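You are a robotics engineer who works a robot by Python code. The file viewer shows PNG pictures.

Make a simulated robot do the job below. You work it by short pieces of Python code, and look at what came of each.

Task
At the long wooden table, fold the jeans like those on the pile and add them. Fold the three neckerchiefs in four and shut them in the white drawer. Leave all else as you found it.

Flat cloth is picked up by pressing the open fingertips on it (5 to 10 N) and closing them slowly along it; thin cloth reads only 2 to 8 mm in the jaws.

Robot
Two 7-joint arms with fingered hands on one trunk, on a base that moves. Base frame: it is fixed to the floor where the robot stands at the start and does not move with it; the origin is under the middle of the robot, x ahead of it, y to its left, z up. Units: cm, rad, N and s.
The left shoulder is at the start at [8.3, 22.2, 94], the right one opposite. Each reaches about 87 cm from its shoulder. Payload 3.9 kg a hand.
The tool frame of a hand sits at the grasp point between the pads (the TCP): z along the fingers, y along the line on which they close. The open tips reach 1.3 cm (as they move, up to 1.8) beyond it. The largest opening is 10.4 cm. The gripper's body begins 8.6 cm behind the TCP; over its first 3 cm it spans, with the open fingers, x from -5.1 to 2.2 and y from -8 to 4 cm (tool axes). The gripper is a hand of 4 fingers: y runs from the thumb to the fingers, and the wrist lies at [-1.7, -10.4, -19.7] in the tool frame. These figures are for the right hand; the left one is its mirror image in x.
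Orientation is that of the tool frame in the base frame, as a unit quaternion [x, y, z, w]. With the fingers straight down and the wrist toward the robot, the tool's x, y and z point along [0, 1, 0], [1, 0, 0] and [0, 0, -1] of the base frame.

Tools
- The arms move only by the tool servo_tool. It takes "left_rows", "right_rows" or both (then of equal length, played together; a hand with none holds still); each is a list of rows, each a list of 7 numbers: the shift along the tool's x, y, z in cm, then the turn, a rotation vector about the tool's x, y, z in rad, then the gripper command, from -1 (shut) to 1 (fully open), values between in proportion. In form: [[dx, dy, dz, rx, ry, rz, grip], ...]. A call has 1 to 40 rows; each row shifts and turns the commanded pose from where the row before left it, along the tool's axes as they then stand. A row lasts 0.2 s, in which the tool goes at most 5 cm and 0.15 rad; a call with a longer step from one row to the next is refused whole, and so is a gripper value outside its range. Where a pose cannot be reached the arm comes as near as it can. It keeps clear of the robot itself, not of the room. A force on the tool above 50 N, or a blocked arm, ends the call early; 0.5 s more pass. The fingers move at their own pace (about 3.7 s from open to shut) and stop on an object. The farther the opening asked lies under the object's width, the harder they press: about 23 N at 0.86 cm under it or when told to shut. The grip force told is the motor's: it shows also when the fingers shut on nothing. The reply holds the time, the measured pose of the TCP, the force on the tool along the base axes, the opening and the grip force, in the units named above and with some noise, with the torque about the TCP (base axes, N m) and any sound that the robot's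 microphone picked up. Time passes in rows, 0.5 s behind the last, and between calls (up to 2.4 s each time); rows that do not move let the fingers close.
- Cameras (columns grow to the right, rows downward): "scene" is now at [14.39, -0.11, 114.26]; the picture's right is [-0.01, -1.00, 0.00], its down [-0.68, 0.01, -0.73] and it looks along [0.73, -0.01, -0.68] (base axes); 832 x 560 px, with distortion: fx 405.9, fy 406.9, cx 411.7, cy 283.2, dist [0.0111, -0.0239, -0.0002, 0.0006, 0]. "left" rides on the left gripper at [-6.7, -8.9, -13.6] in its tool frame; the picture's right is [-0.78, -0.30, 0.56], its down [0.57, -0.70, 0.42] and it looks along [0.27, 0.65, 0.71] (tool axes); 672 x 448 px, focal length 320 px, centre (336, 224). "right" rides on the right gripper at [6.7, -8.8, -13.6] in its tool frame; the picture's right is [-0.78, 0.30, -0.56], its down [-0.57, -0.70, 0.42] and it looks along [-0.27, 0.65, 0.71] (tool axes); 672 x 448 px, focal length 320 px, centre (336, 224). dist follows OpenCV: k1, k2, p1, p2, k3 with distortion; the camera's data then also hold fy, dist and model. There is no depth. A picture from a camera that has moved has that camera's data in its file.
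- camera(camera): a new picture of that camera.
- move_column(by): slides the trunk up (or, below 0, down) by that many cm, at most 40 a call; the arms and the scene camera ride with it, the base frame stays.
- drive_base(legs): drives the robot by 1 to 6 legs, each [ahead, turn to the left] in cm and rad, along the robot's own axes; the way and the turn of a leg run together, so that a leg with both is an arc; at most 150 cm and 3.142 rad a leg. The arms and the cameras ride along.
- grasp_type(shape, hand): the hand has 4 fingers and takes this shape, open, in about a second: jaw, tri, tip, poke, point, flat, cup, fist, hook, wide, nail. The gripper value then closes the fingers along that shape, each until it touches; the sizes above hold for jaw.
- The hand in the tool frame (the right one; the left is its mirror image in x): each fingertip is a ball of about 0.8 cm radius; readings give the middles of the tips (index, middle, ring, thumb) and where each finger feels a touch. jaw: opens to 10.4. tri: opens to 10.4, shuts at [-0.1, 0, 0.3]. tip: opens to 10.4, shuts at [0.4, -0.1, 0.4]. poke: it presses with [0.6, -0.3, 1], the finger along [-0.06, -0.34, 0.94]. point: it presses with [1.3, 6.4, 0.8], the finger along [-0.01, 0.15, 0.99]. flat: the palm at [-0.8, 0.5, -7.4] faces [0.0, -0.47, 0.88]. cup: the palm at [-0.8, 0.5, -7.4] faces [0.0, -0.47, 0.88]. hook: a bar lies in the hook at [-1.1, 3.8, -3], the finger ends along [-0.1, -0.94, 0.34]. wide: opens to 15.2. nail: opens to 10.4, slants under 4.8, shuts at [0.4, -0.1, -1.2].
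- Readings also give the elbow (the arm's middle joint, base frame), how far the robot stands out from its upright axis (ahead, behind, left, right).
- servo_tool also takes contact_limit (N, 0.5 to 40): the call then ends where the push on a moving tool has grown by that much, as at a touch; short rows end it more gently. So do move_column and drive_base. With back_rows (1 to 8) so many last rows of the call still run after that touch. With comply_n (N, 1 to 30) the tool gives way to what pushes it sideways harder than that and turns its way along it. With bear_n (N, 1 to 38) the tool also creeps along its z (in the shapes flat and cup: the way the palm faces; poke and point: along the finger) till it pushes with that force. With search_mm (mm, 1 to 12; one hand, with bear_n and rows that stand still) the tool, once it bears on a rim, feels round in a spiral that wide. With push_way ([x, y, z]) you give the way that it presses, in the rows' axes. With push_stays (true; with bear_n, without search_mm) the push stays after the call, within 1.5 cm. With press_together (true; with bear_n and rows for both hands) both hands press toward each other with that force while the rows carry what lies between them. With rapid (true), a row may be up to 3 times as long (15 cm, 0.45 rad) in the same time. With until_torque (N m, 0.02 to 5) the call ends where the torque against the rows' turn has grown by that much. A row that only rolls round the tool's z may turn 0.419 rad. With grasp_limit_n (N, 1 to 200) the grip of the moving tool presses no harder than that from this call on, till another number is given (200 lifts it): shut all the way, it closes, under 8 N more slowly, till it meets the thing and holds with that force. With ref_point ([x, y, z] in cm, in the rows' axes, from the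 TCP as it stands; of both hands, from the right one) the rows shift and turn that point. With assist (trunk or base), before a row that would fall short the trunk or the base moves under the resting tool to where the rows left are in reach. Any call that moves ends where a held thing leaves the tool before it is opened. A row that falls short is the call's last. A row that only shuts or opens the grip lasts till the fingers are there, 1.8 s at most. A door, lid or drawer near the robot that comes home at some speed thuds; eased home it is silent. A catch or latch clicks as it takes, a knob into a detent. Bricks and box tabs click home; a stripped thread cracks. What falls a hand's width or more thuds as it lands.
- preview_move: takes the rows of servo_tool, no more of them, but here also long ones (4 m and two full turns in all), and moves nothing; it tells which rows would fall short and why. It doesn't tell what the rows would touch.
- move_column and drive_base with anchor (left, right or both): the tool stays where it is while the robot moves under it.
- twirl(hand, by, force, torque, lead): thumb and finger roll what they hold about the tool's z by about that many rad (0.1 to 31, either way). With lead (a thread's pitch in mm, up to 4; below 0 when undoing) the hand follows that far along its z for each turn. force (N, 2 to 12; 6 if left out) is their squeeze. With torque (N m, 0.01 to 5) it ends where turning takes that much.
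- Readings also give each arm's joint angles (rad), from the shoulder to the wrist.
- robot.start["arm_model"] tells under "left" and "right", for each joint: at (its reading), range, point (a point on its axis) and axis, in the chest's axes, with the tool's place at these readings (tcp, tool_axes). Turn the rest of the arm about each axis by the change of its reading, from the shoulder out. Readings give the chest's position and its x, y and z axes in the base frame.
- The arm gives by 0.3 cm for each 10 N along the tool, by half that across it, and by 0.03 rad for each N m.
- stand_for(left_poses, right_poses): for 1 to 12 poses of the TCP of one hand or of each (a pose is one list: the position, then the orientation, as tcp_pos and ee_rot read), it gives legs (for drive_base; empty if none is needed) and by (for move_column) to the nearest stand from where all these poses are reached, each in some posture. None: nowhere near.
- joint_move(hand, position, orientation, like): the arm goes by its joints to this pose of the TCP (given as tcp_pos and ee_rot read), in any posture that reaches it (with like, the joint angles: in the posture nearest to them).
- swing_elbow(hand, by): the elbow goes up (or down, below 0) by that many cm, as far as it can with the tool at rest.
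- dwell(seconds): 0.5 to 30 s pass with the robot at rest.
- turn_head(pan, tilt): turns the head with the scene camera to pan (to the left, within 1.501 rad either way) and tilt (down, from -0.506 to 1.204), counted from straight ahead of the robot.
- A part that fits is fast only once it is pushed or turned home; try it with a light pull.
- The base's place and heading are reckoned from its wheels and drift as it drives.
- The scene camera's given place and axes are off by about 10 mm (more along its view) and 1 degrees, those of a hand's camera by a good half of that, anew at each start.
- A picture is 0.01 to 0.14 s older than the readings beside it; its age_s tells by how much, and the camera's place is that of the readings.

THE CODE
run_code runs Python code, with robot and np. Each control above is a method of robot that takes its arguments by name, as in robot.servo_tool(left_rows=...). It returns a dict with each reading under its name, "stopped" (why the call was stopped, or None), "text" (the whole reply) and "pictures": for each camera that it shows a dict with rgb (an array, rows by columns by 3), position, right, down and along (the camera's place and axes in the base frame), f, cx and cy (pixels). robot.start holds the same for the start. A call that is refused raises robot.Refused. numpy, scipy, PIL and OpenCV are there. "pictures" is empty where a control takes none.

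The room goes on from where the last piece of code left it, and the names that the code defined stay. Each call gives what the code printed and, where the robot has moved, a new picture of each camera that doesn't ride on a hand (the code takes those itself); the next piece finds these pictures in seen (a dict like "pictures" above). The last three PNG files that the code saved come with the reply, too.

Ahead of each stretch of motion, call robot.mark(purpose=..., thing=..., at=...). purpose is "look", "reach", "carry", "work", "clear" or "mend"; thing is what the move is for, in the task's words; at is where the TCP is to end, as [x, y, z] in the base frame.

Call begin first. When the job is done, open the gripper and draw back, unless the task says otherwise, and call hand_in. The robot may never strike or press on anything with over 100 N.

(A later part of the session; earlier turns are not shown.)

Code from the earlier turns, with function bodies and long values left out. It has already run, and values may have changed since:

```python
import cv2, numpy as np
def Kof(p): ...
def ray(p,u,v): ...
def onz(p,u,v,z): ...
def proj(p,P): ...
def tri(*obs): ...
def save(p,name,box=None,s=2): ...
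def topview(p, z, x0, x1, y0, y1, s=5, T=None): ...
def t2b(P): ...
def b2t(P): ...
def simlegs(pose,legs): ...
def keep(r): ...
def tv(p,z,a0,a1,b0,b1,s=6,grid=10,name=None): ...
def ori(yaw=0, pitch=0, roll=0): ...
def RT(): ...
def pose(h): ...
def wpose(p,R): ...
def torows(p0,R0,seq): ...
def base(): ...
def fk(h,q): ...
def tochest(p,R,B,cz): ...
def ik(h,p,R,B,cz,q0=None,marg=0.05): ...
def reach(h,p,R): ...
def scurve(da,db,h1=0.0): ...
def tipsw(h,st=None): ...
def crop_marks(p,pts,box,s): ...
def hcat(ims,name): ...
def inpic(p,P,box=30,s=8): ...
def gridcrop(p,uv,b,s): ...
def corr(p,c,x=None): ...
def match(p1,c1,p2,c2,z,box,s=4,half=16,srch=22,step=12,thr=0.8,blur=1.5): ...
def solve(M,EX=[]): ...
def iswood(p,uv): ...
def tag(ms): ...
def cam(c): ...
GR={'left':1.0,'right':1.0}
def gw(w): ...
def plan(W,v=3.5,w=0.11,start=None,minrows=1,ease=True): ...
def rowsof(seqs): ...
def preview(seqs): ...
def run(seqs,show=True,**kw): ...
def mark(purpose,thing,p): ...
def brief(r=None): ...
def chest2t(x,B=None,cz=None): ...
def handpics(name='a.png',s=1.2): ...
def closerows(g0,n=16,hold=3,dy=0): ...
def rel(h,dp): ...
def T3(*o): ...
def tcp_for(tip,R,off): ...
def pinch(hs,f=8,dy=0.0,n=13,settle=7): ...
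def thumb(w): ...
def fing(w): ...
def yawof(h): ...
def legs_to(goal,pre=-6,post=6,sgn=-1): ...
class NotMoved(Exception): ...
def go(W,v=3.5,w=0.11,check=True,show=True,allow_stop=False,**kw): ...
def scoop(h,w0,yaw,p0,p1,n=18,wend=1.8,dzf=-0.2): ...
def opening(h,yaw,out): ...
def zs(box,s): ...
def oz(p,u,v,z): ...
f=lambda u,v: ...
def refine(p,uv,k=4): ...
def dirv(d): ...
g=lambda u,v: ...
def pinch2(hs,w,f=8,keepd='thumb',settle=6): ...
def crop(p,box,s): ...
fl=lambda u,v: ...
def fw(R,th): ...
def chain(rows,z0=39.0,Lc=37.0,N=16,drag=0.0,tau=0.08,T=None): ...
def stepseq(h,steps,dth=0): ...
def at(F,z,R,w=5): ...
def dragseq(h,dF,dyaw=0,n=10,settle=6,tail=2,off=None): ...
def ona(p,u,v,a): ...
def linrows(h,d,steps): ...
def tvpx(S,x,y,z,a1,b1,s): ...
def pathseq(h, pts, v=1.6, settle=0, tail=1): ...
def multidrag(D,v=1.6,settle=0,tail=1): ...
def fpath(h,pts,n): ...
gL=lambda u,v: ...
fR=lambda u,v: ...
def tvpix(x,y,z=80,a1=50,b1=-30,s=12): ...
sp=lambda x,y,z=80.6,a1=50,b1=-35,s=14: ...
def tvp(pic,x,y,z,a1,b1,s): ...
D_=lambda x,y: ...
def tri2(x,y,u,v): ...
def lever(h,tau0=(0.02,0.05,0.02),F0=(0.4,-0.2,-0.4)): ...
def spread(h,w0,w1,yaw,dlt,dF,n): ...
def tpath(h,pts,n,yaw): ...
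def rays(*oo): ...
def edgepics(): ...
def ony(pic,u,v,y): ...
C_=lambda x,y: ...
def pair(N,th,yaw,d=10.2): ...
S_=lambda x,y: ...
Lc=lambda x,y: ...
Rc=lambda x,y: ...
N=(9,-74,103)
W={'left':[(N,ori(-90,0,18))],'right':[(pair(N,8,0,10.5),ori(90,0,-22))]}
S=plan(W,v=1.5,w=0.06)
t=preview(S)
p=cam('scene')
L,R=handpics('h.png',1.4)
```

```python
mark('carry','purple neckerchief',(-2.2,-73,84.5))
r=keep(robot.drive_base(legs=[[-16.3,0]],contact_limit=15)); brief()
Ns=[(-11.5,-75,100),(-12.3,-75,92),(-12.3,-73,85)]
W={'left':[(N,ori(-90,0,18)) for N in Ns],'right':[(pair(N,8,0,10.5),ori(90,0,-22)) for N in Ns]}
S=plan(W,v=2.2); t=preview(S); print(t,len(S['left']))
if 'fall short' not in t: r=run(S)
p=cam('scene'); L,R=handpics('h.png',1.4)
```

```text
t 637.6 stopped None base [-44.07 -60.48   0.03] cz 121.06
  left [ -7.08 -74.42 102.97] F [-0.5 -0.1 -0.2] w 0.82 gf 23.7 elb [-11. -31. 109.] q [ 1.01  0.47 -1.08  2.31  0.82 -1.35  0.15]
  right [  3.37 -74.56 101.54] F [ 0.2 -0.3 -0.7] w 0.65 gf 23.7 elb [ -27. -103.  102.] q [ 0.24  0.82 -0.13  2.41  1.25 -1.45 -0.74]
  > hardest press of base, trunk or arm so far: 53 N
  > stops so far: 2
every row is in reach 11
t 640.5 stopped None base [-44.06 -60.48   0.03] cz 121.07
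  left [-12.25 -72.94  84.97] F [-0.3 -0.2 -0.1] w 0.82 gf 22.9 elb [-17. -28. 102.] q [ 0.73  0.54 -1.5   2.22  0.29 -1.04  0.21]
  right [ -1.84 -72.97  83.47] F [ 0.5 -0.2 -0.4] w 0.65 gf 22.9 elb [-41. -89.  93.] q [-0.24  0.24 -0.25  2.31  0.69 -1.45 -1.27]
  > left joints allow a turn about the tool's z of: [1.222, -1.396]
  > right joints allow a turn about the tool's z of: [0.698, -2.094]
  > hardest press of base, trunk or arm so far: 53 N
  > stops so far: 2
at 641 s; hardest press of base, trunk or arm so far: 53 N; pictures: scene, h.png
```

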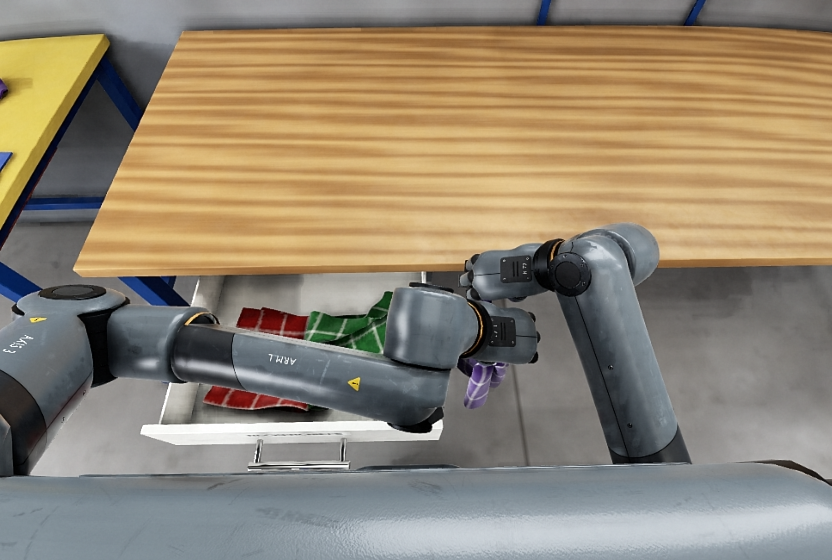

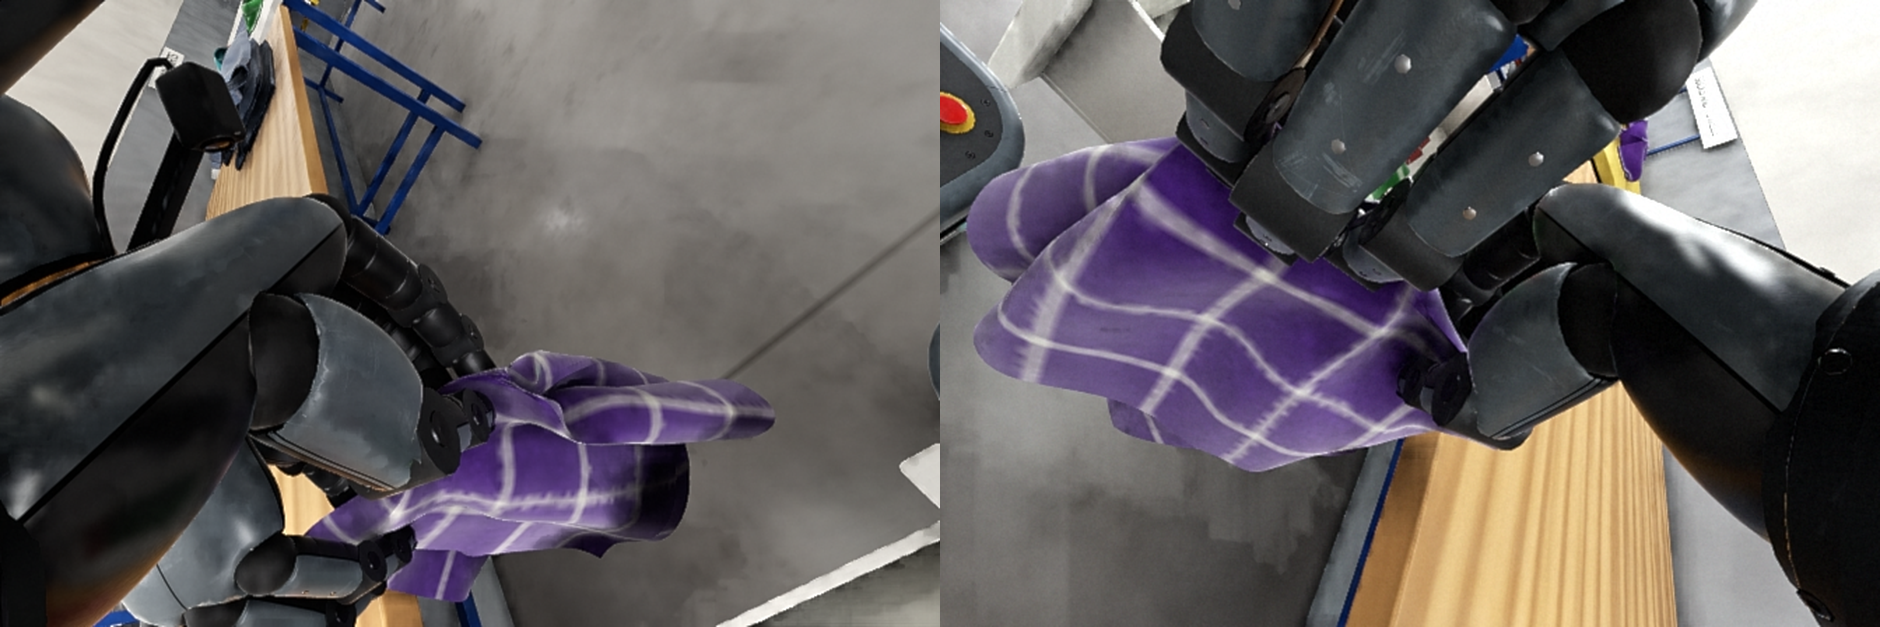

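```python
p=cam('scene'); L,R=handpics('h.png',1.4); save(p,'s.png',(400,240,580,440),5)
def both(N,dz,db=0,d=10.4,rl=18,rr=-22,pl_=0,pr_=0):
    N=np.array(N,float); F=N+[np.sqrt(d*d-dz*dz-db*db),db,-dz]; return (N,ori(-90,pl_,rl)),(F,ori(90,pr_,rr))
pts=[both((-12.3,-66,83.8),1.4),both((-12.3,-59,82),1.0,0.5),both((-12.3,-53,79.5),0.5,1.0),both((-12.3,-48,76.3),0.2,1.0),both((-12.3,-44,73.8),0,1.0)]
W={'left':[q[0] for q in pts],'right':[q[1] for q in pts]}
print(preview(plan(W,v=1.8)))
```

```text
every row is in reach
at 642 s; hardest press of base, trunk or arm so far: 53 N; pictures: scene, h.png, s.png
```

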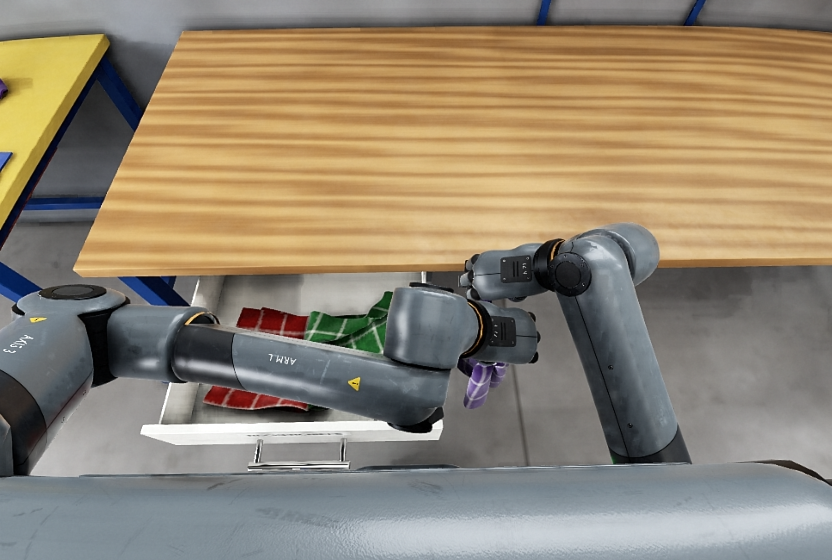

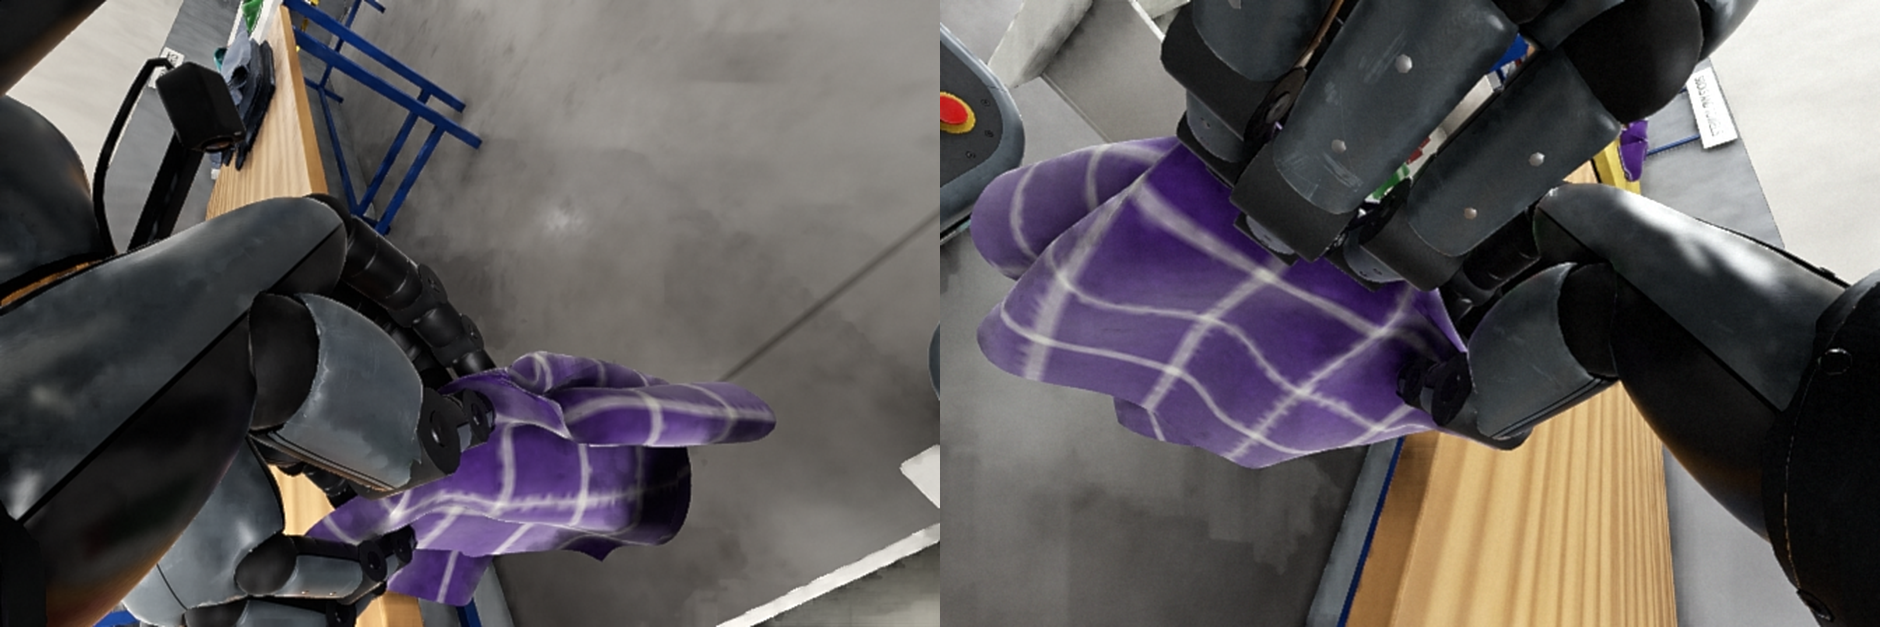

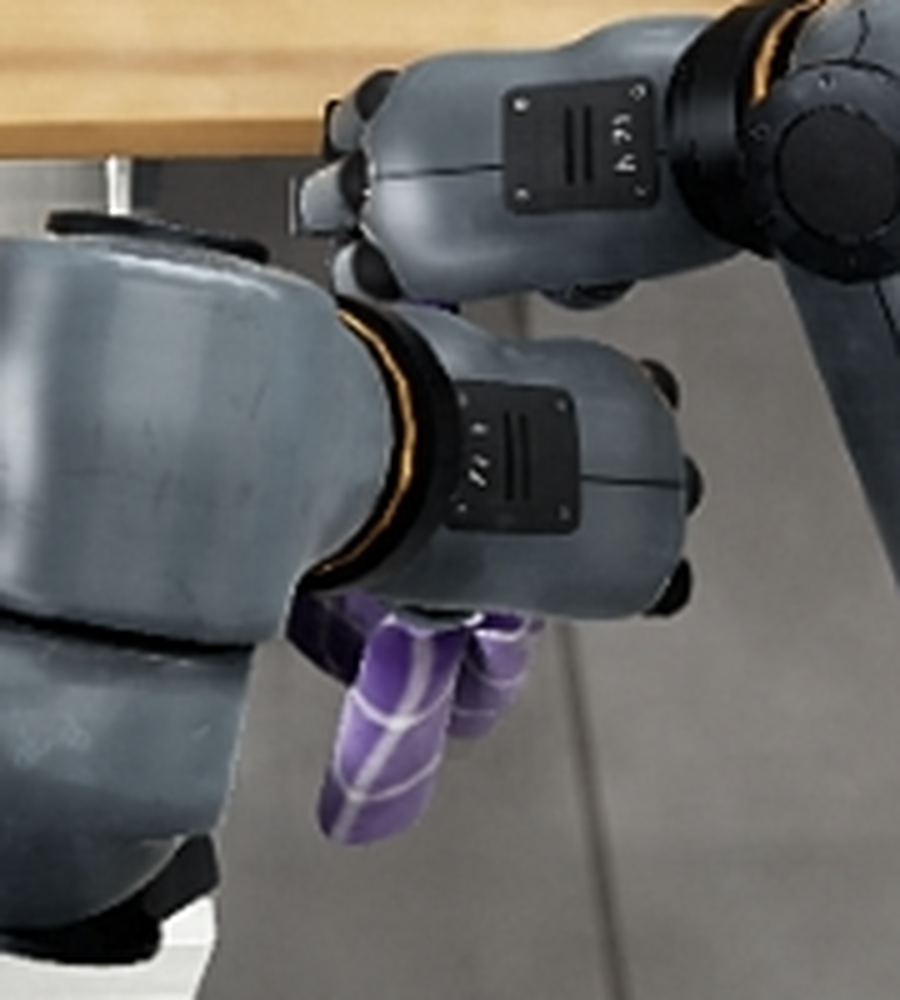

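```python
save(L,'l.png',(200,230,570,448),3.8); save(R,'r.png',(10,80,450,360),3.3)
print(b2t(L['position']),b2t(R['position']))
def onb(pic,u,v,b):
    o=b2t(pic['position']); _,rr=ray(pic,u,v); d=RT().inv().apply(rr); return np.round(o+d*(b-o[1])/d[1],1)
for nm,o in [('L corner',gL(602,560)),('L wing corner',gL(470,604)),('L wing top',gL(388,590)),('L l2 end',gL(690,485)),('L tube end',gL(775,420)),('L3xl2',gL(511,502)),('L2xl2',gL(587,503))]:
    print(nm,[onb(*o,b) for b in (-68,-70,-72)])
for nm,o in [('R tube',fR(1030,378)),('R l3 end',fR(1148,406)),('R l2 end',fR(1228,458)),('R cone',fR(1255,467)),('R peek',fR(1116,425)),('R peek line',fR(1162,440)),('L6xl1',fR(1375,430)),('L6xl2',fR(1298,392))]:
    print(nm,[onb(*o,b) for b in (-72,-74,-76)])
```

```text
[-22.45 -64.42  96.02] [-13.55 -83.06  94.1 ]
L corner [array([ -9.4, -68. ,  77.6]), array([ -2.1, -70. ,  67.2]), array([  5.2, -72. ,  56.9])]
L wing corner [array([ -6.6, -68. ,  82.9]), array([  2.3, -70. ,  75.6]), array([ 11.2, -72. ,  68.3])]
L wing top [array([ -9.9, -68. ,  88.4]), array([ -2.8, -70. ,  84.1]), array([  4.2, -72. ,  79.8])]
L l2 end [array([-15.8, -68. ,  80.3]), array([-12.2, -70. ,  71.5]), array([ -8.5, -72. ,  62.7])]
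L tube end [array([-19.4, -68. ,  81.3]), array([-17.8, -70. ,  73.1]), array([-16.1, -72. ,  64.9])]
L3xl2 [array([-15. , -68. ,  87.8]), array([-10.8, -70. ,  83.3]), array([ -6.6, -72. ,  78.7])]
L2xl2 [array([-14.8, -68. ,  84.7]), array([-10.5, -70. ,  78.3]), array([ -6.3, -72. ,  72. ])]
R tube [array([ -7. , -72. ,  45.3]), array([ -8.2, -74. ,  54.2]), array([ -9.4, -76. ,  63. ])]
R l3 end [array([ -1.6, -72. ,  57.4]), array([ -3.8, -74. ,  64.1]), array([ -5.9, -76. ,  70.7])]
R l2 end [array([  5.9, -72. ,  58.5]), array([  2.4, -74. ,  65. ]), array([ -1.1, -76. ,  71.4])]
R cone [array([  7.3, -72. ,  60.6]), array([  3.5, -74. ,  66.7]), array([ -0.2, -76. ,  72.7])]
R peek [array([  0.3, -72. ,  47.9]), array([ -2.2, -74. ,  56.3]), array([ -4.7, -76. ,  64.6])]
R peek line [array([  3. , -72. ,  52.1]), array([ -0. , -74. ,  59.7]), array([ -3. , -76. ,  67.3])]
L6xl1 [array([  2.8, -72. ,  77. ]), array([ -0.2, -74. ,  80.1]), array([ -3.1, -76. ,  83.2])]
L6xl2 [array([ -1.1, -72. ,  74.3]), array([ -3.4, -74. ,  77.8]), array([ -5.6, -76. ,  81.4])]
at 642 s; hardest press of base, trunk or arm so far: 53 N; pictures: l.png, r.png
```

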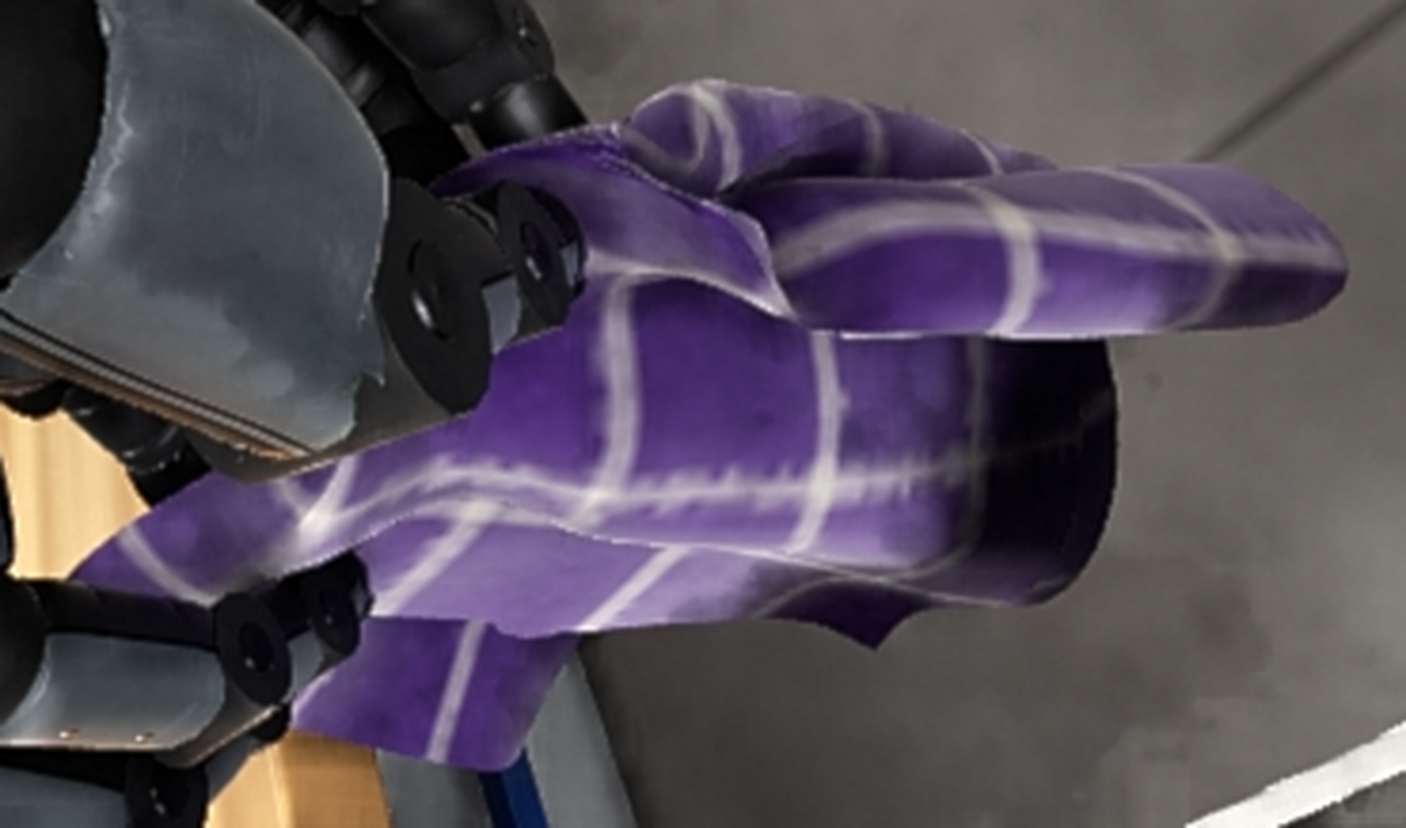

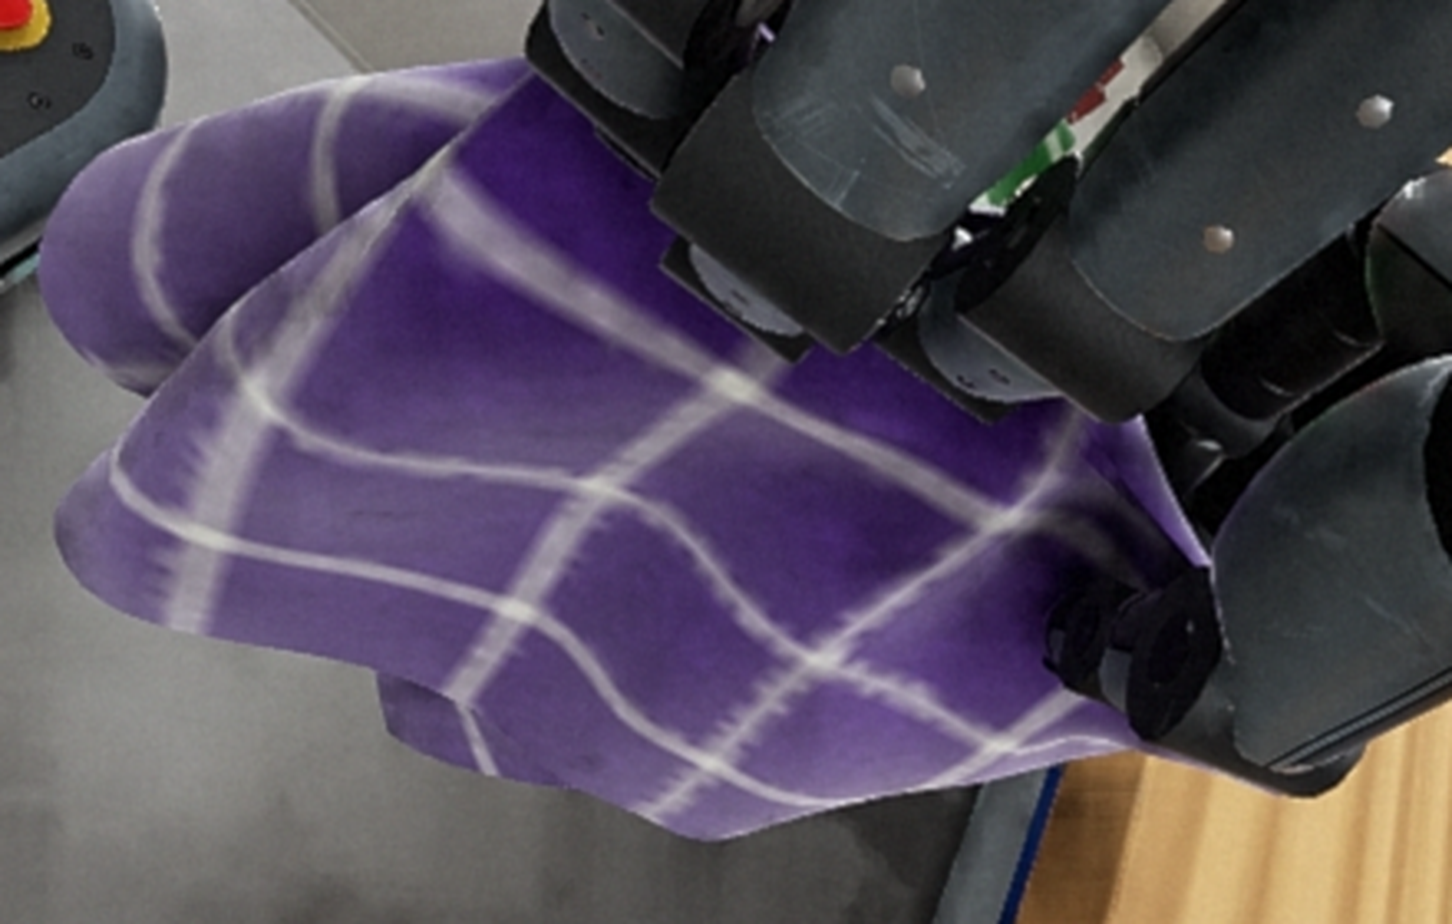

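```python
def tilt(F,th,d=10.5):
    F=np.array(F,float); k=th-8
    return (F+d*np.array([-np.cos(np.radians(th)),0,np.sin(np.radians(th))]),ori(-90,0,18-k)),(F,ori(90,0,-22+k))
pts=[tilt((-3,-74,84.5),25),tilt((-4,-75,85.5),45)]
W={'left':[q[0] for q in pts],'right':[q[1] for q in pts]}
S=plan(W,v=2.5,w=0.12); t=preview(S); print(t,len(S['left'])); assert 'fall short' not in t
mark('mend','purple neckerchief',pts[-1][1][0])
r=run(S)
p=cam('scene'); L,R=handpics('h.png',1.4)
```

```text
every row is in reach 7
t 644.0 stopped None base [-44.06 -60.48   0.03] cz 121.04
  left [-11.46 -75.06  92.99] F [-0.6  0.1  0. ] w 0.82 gf 22.9 elb [-12. -31. 107.] q [ 0.92  0.47 -1.12  2.04  1.37 -1.14  0.06]
  right [ -3.97 -75.04  85.64] F [ 0.4 -0.2 -0.5] w 0.65 gf 23.4 elb [-30. -95.  95.] q [ 0.1   0.45 -0.18  2.06  1.23 -1.84 -0.77]
  > left joints allow a turn about the tool's z of: [1.396, -2.094]
  > right joints allow a turn about the tool's z of: [0.873, -2.094]
  > hardest press of base, trunk or arm so far: 53 N
  > stops so far: 2
at 644 s; hardest press of base, trunk or arm so far: 53 N; pictures: scene, h.png
```

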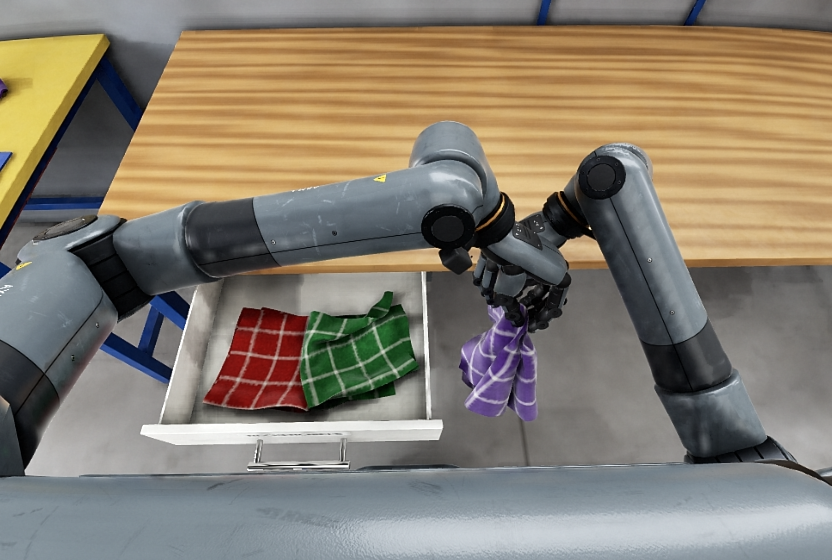

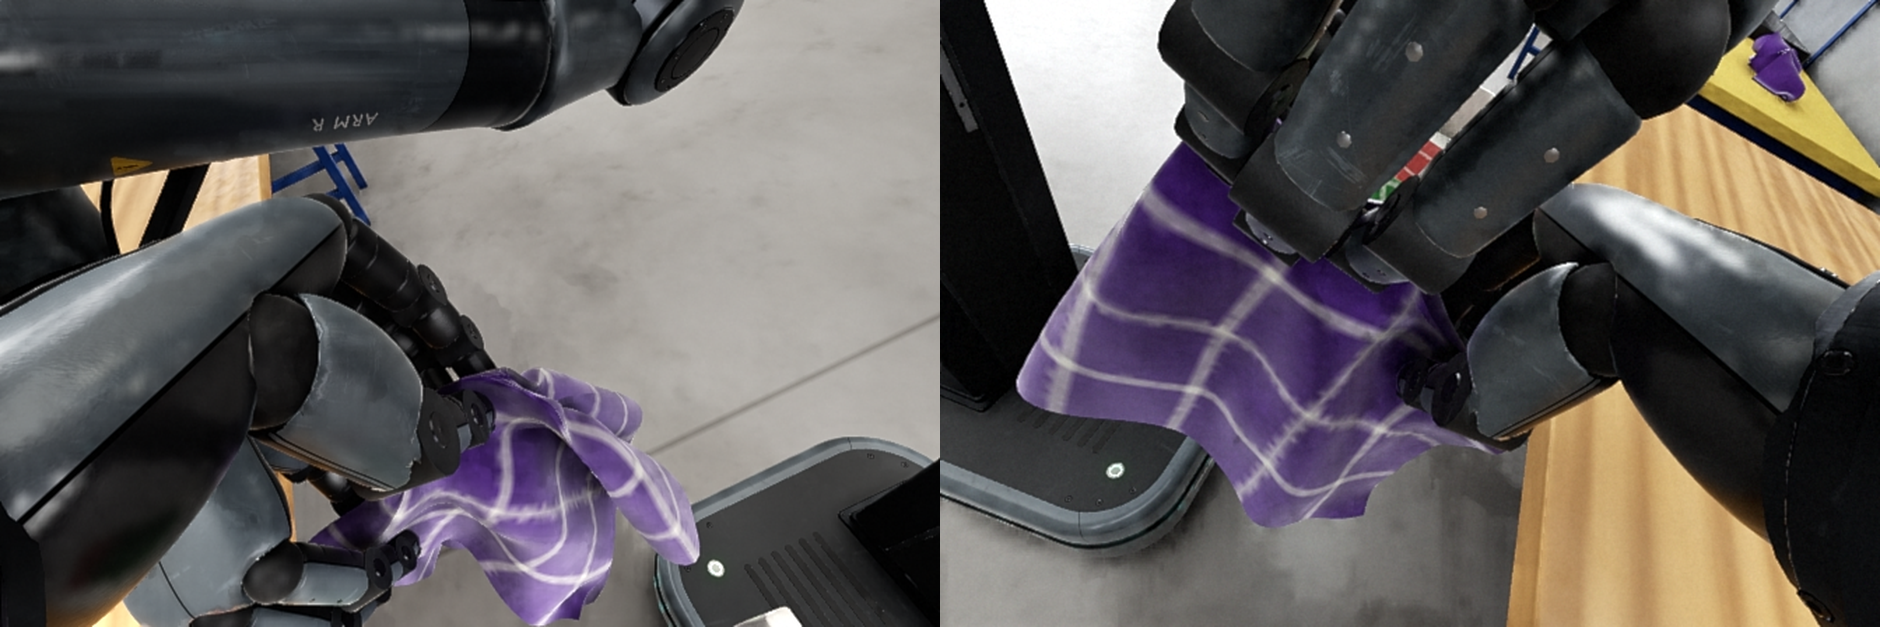

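```python
p=cam('scene'); L=cam('left'); R=cam('right')
save(L,'l.png',(200,230,540,448),4); save(R,'r.png',(30,90,430,400),3.4); save(p,'s.png',(440,280,560,440),7)
```

```text
at 645 s; hardest press of base, trunk or arm so far: 53 N; pictures: l.png, r.png, s.png
```

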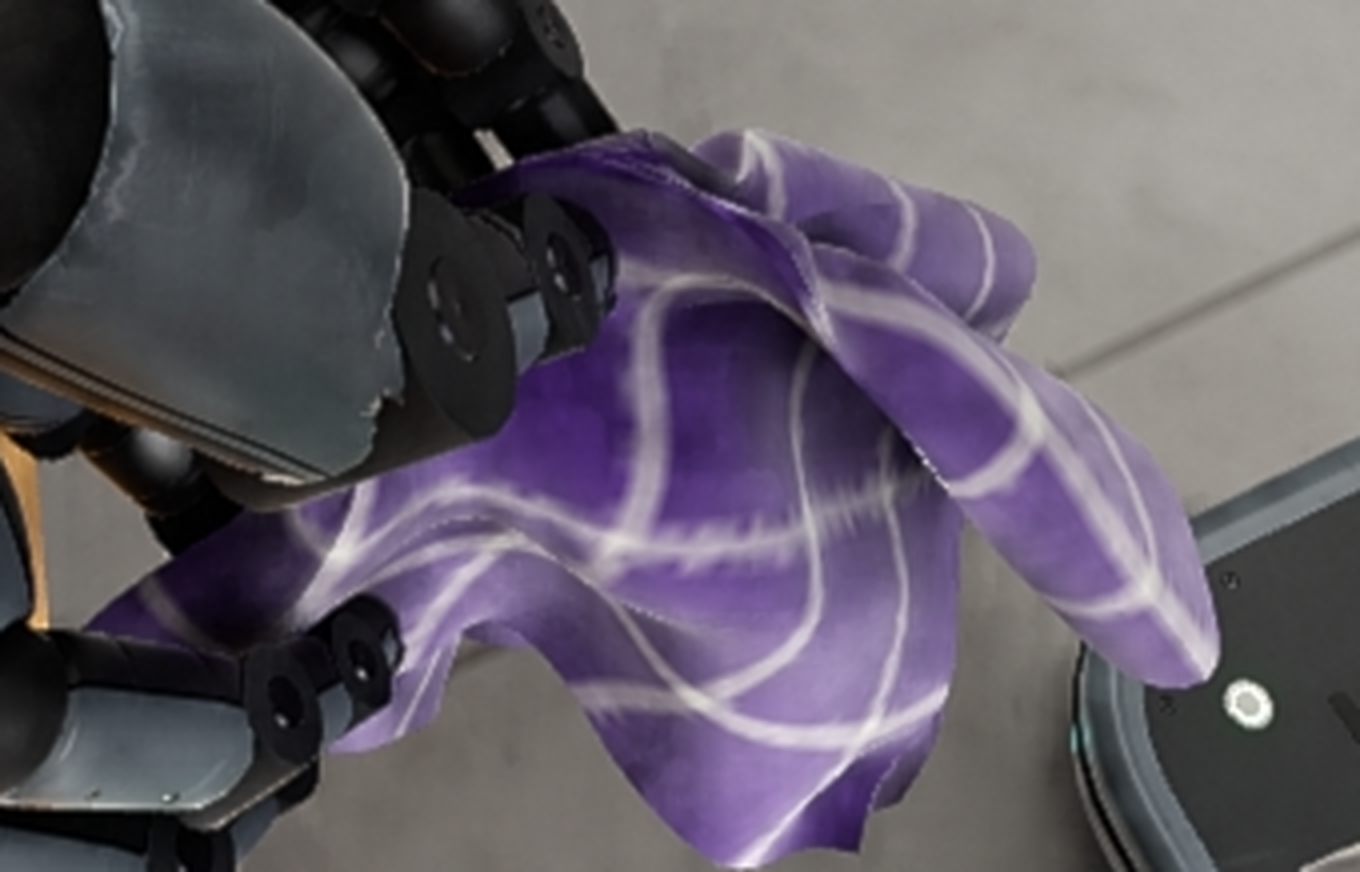

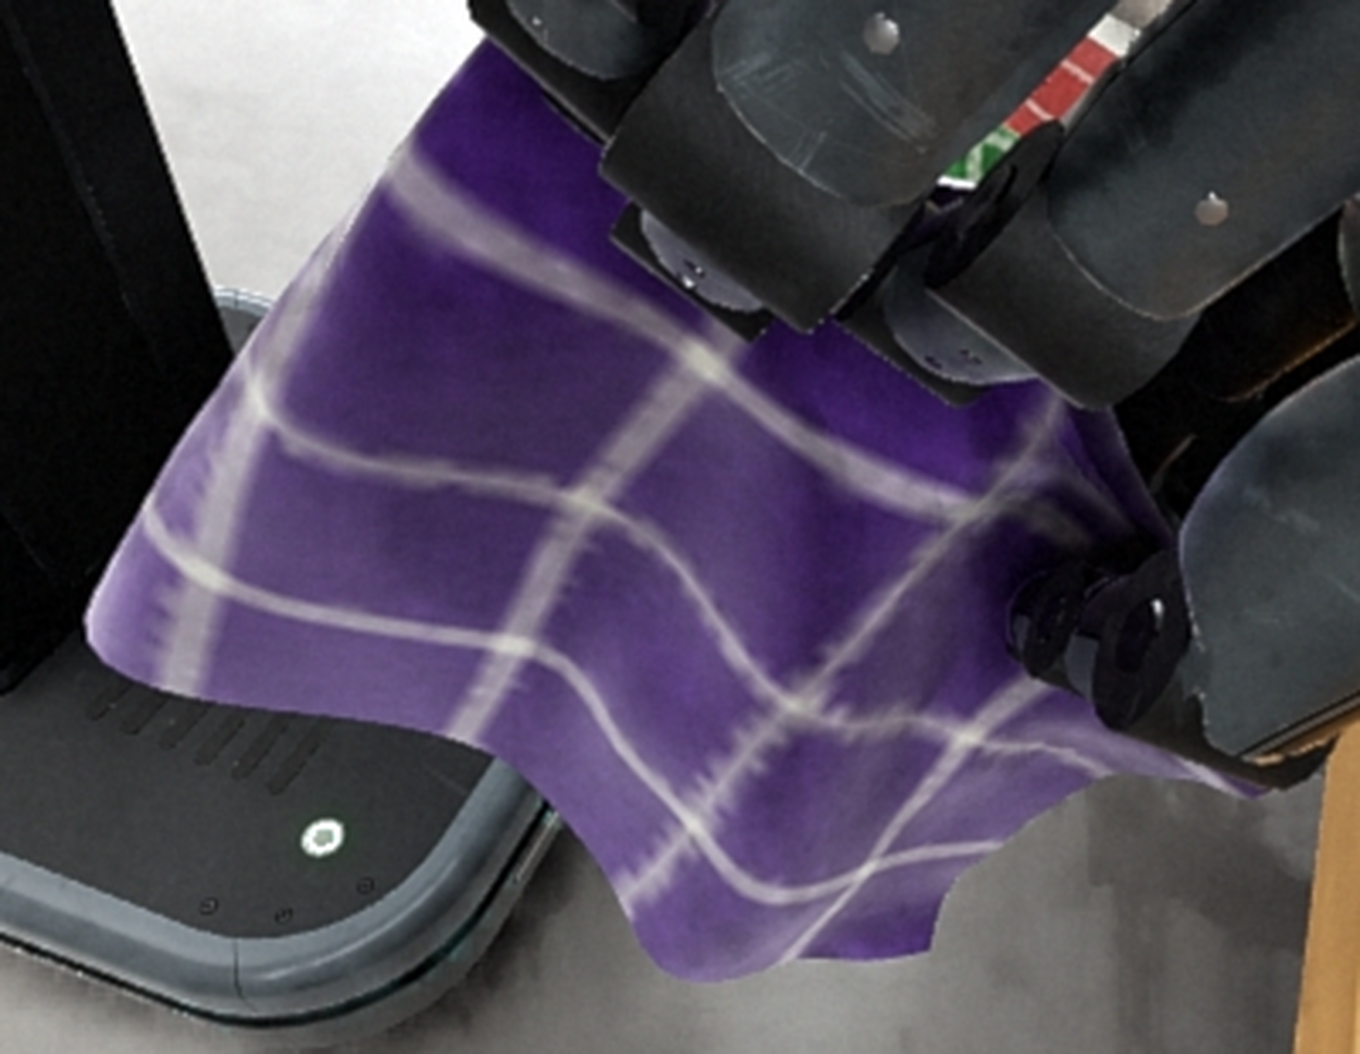

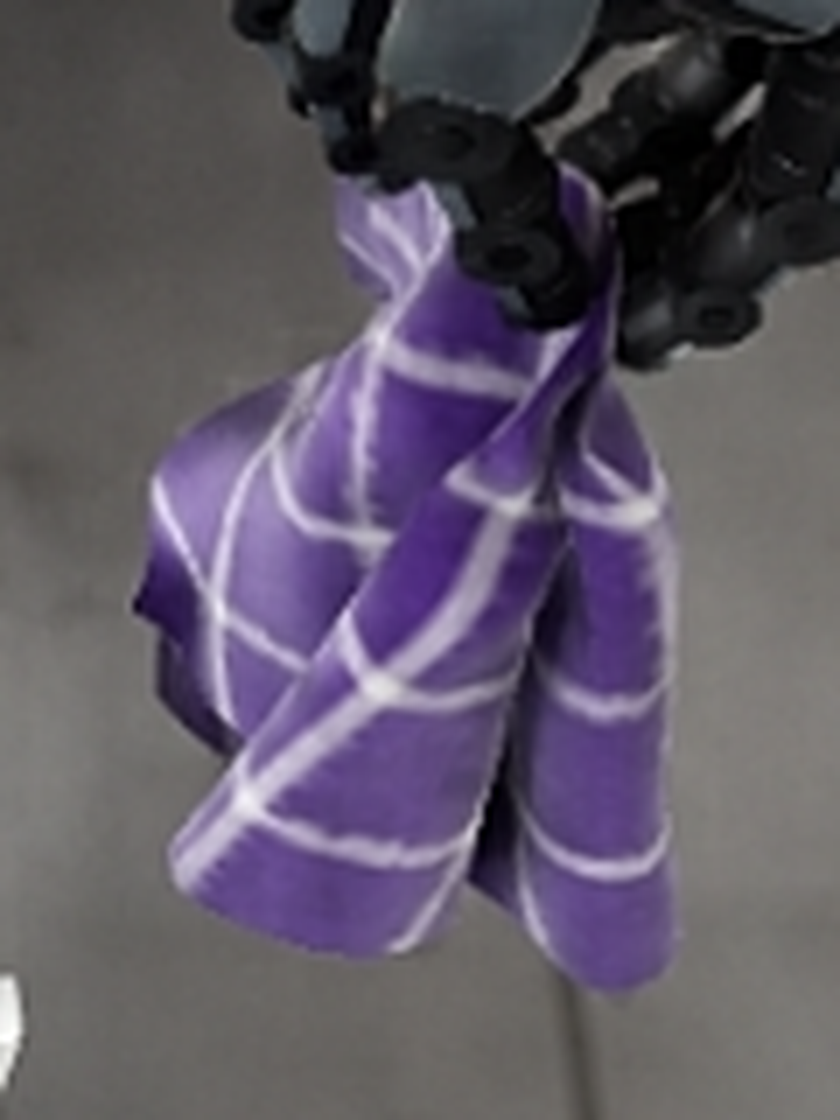

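```python
print(GR, base() if callable(base) else base)
p=cam('scene'); save(p,'s0.png')
L,R=handpics('h0.png',1.4)
```

```text
{'left': -1.0, 'right': -1.0} [-44.06 -60.48   0.03]
at 645 s; hardest press of base, trunk or arm so far: 53 N; pictures: s0.png, h0.png
```

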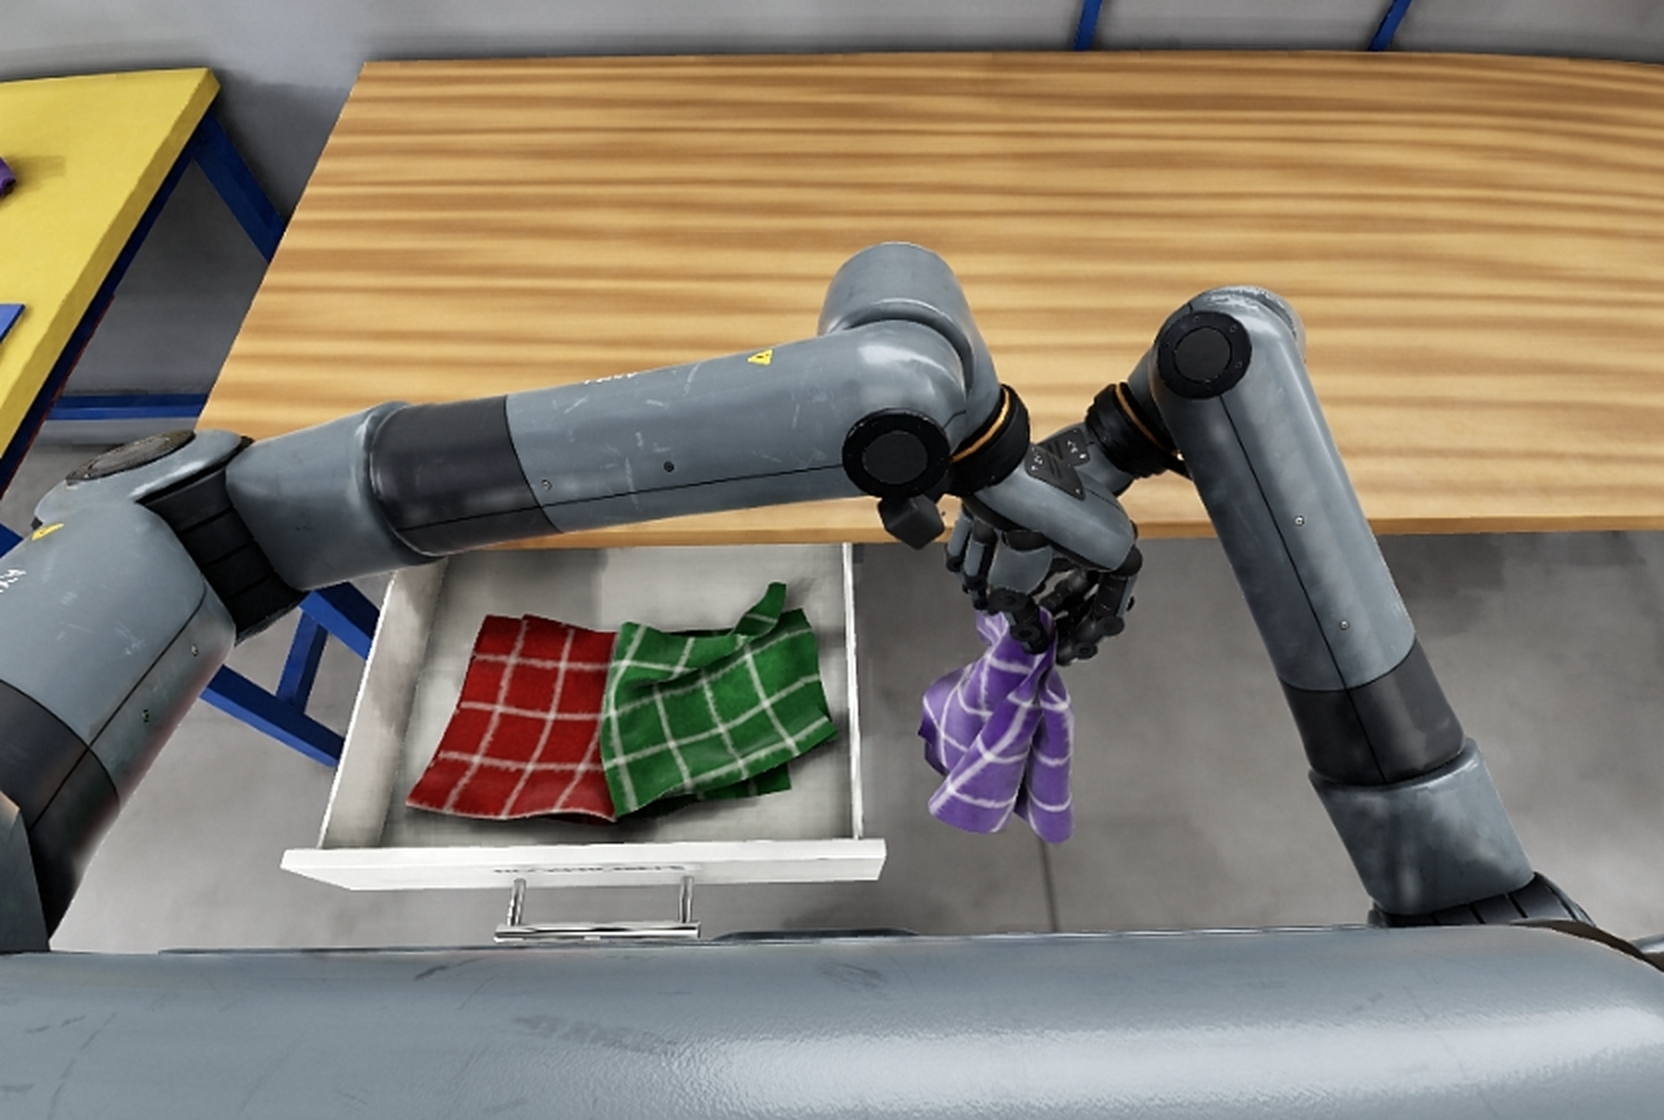

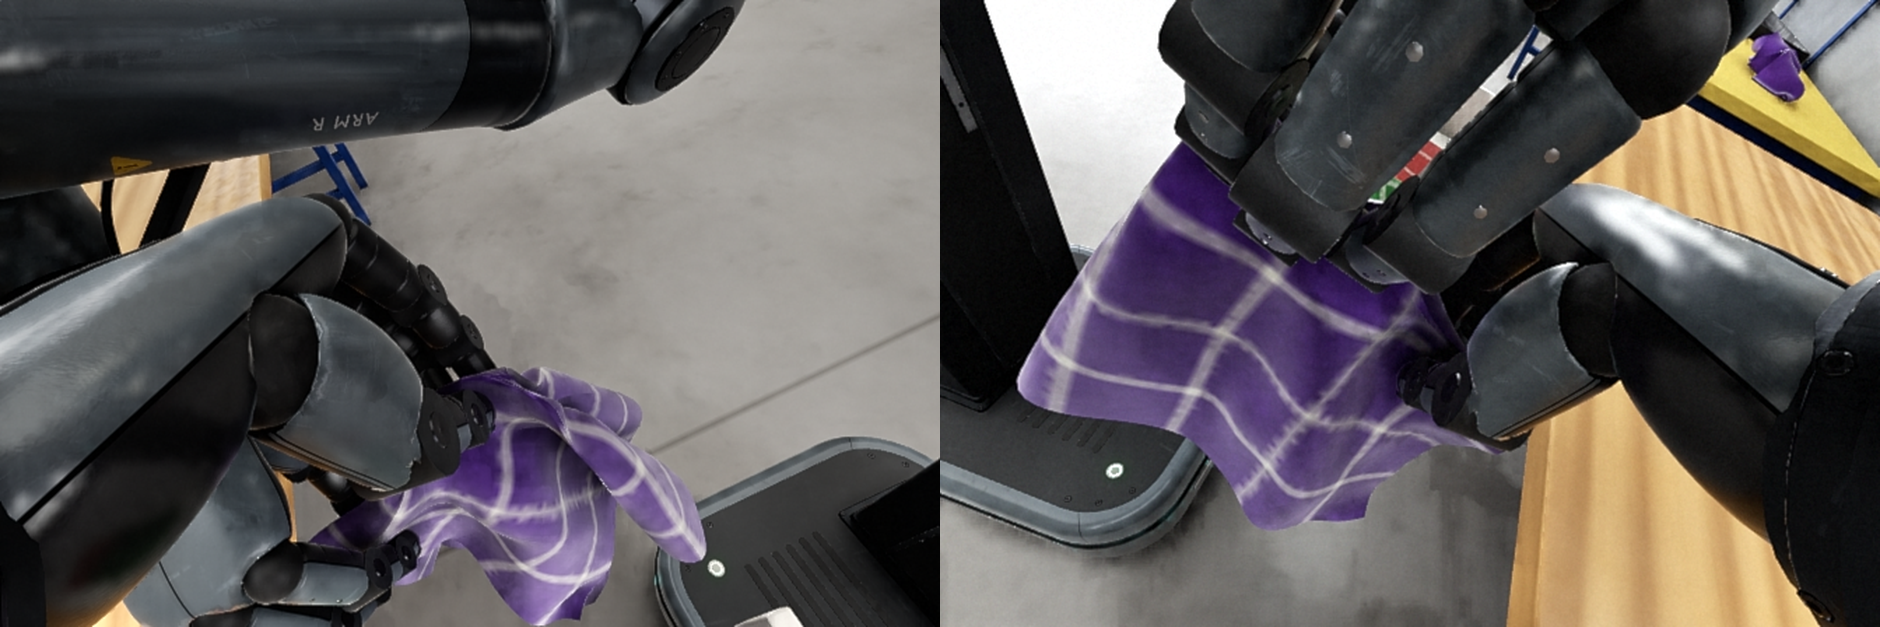

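```python
save(p,'s0.png',(430,270,600,440),6)
save(L,'l0.png',(200,230,540,448),4)
for z in(70,72,74,76): print(z,oz(p,490,418,z),oz(p,530,420,z),oz(p,461,350,z))
```

```text
70 [-18.43 -74.46  70.  ] [-18.73 -81.06  70.  ] [ -6.58 -70.31  70.  ]
72 [-18.83 -74.09  72.  ] [-19.12 -80.5   72.  ] [ -7.32 -70.07  72.  ]
74 [-19.23 -73.73  74.  ] [-19.51 -79.95  74.  ] [ -8.06 -69.82  74.  ]
76 [-19.63 -73.36  76.  ] [-19.9  -79.39  76.  ] [ -8.79 -69.57  76.  ]
at 645 s; hardest press of base, trunk or arm so far: 53 N; pictures: s0.png, l0.png
```

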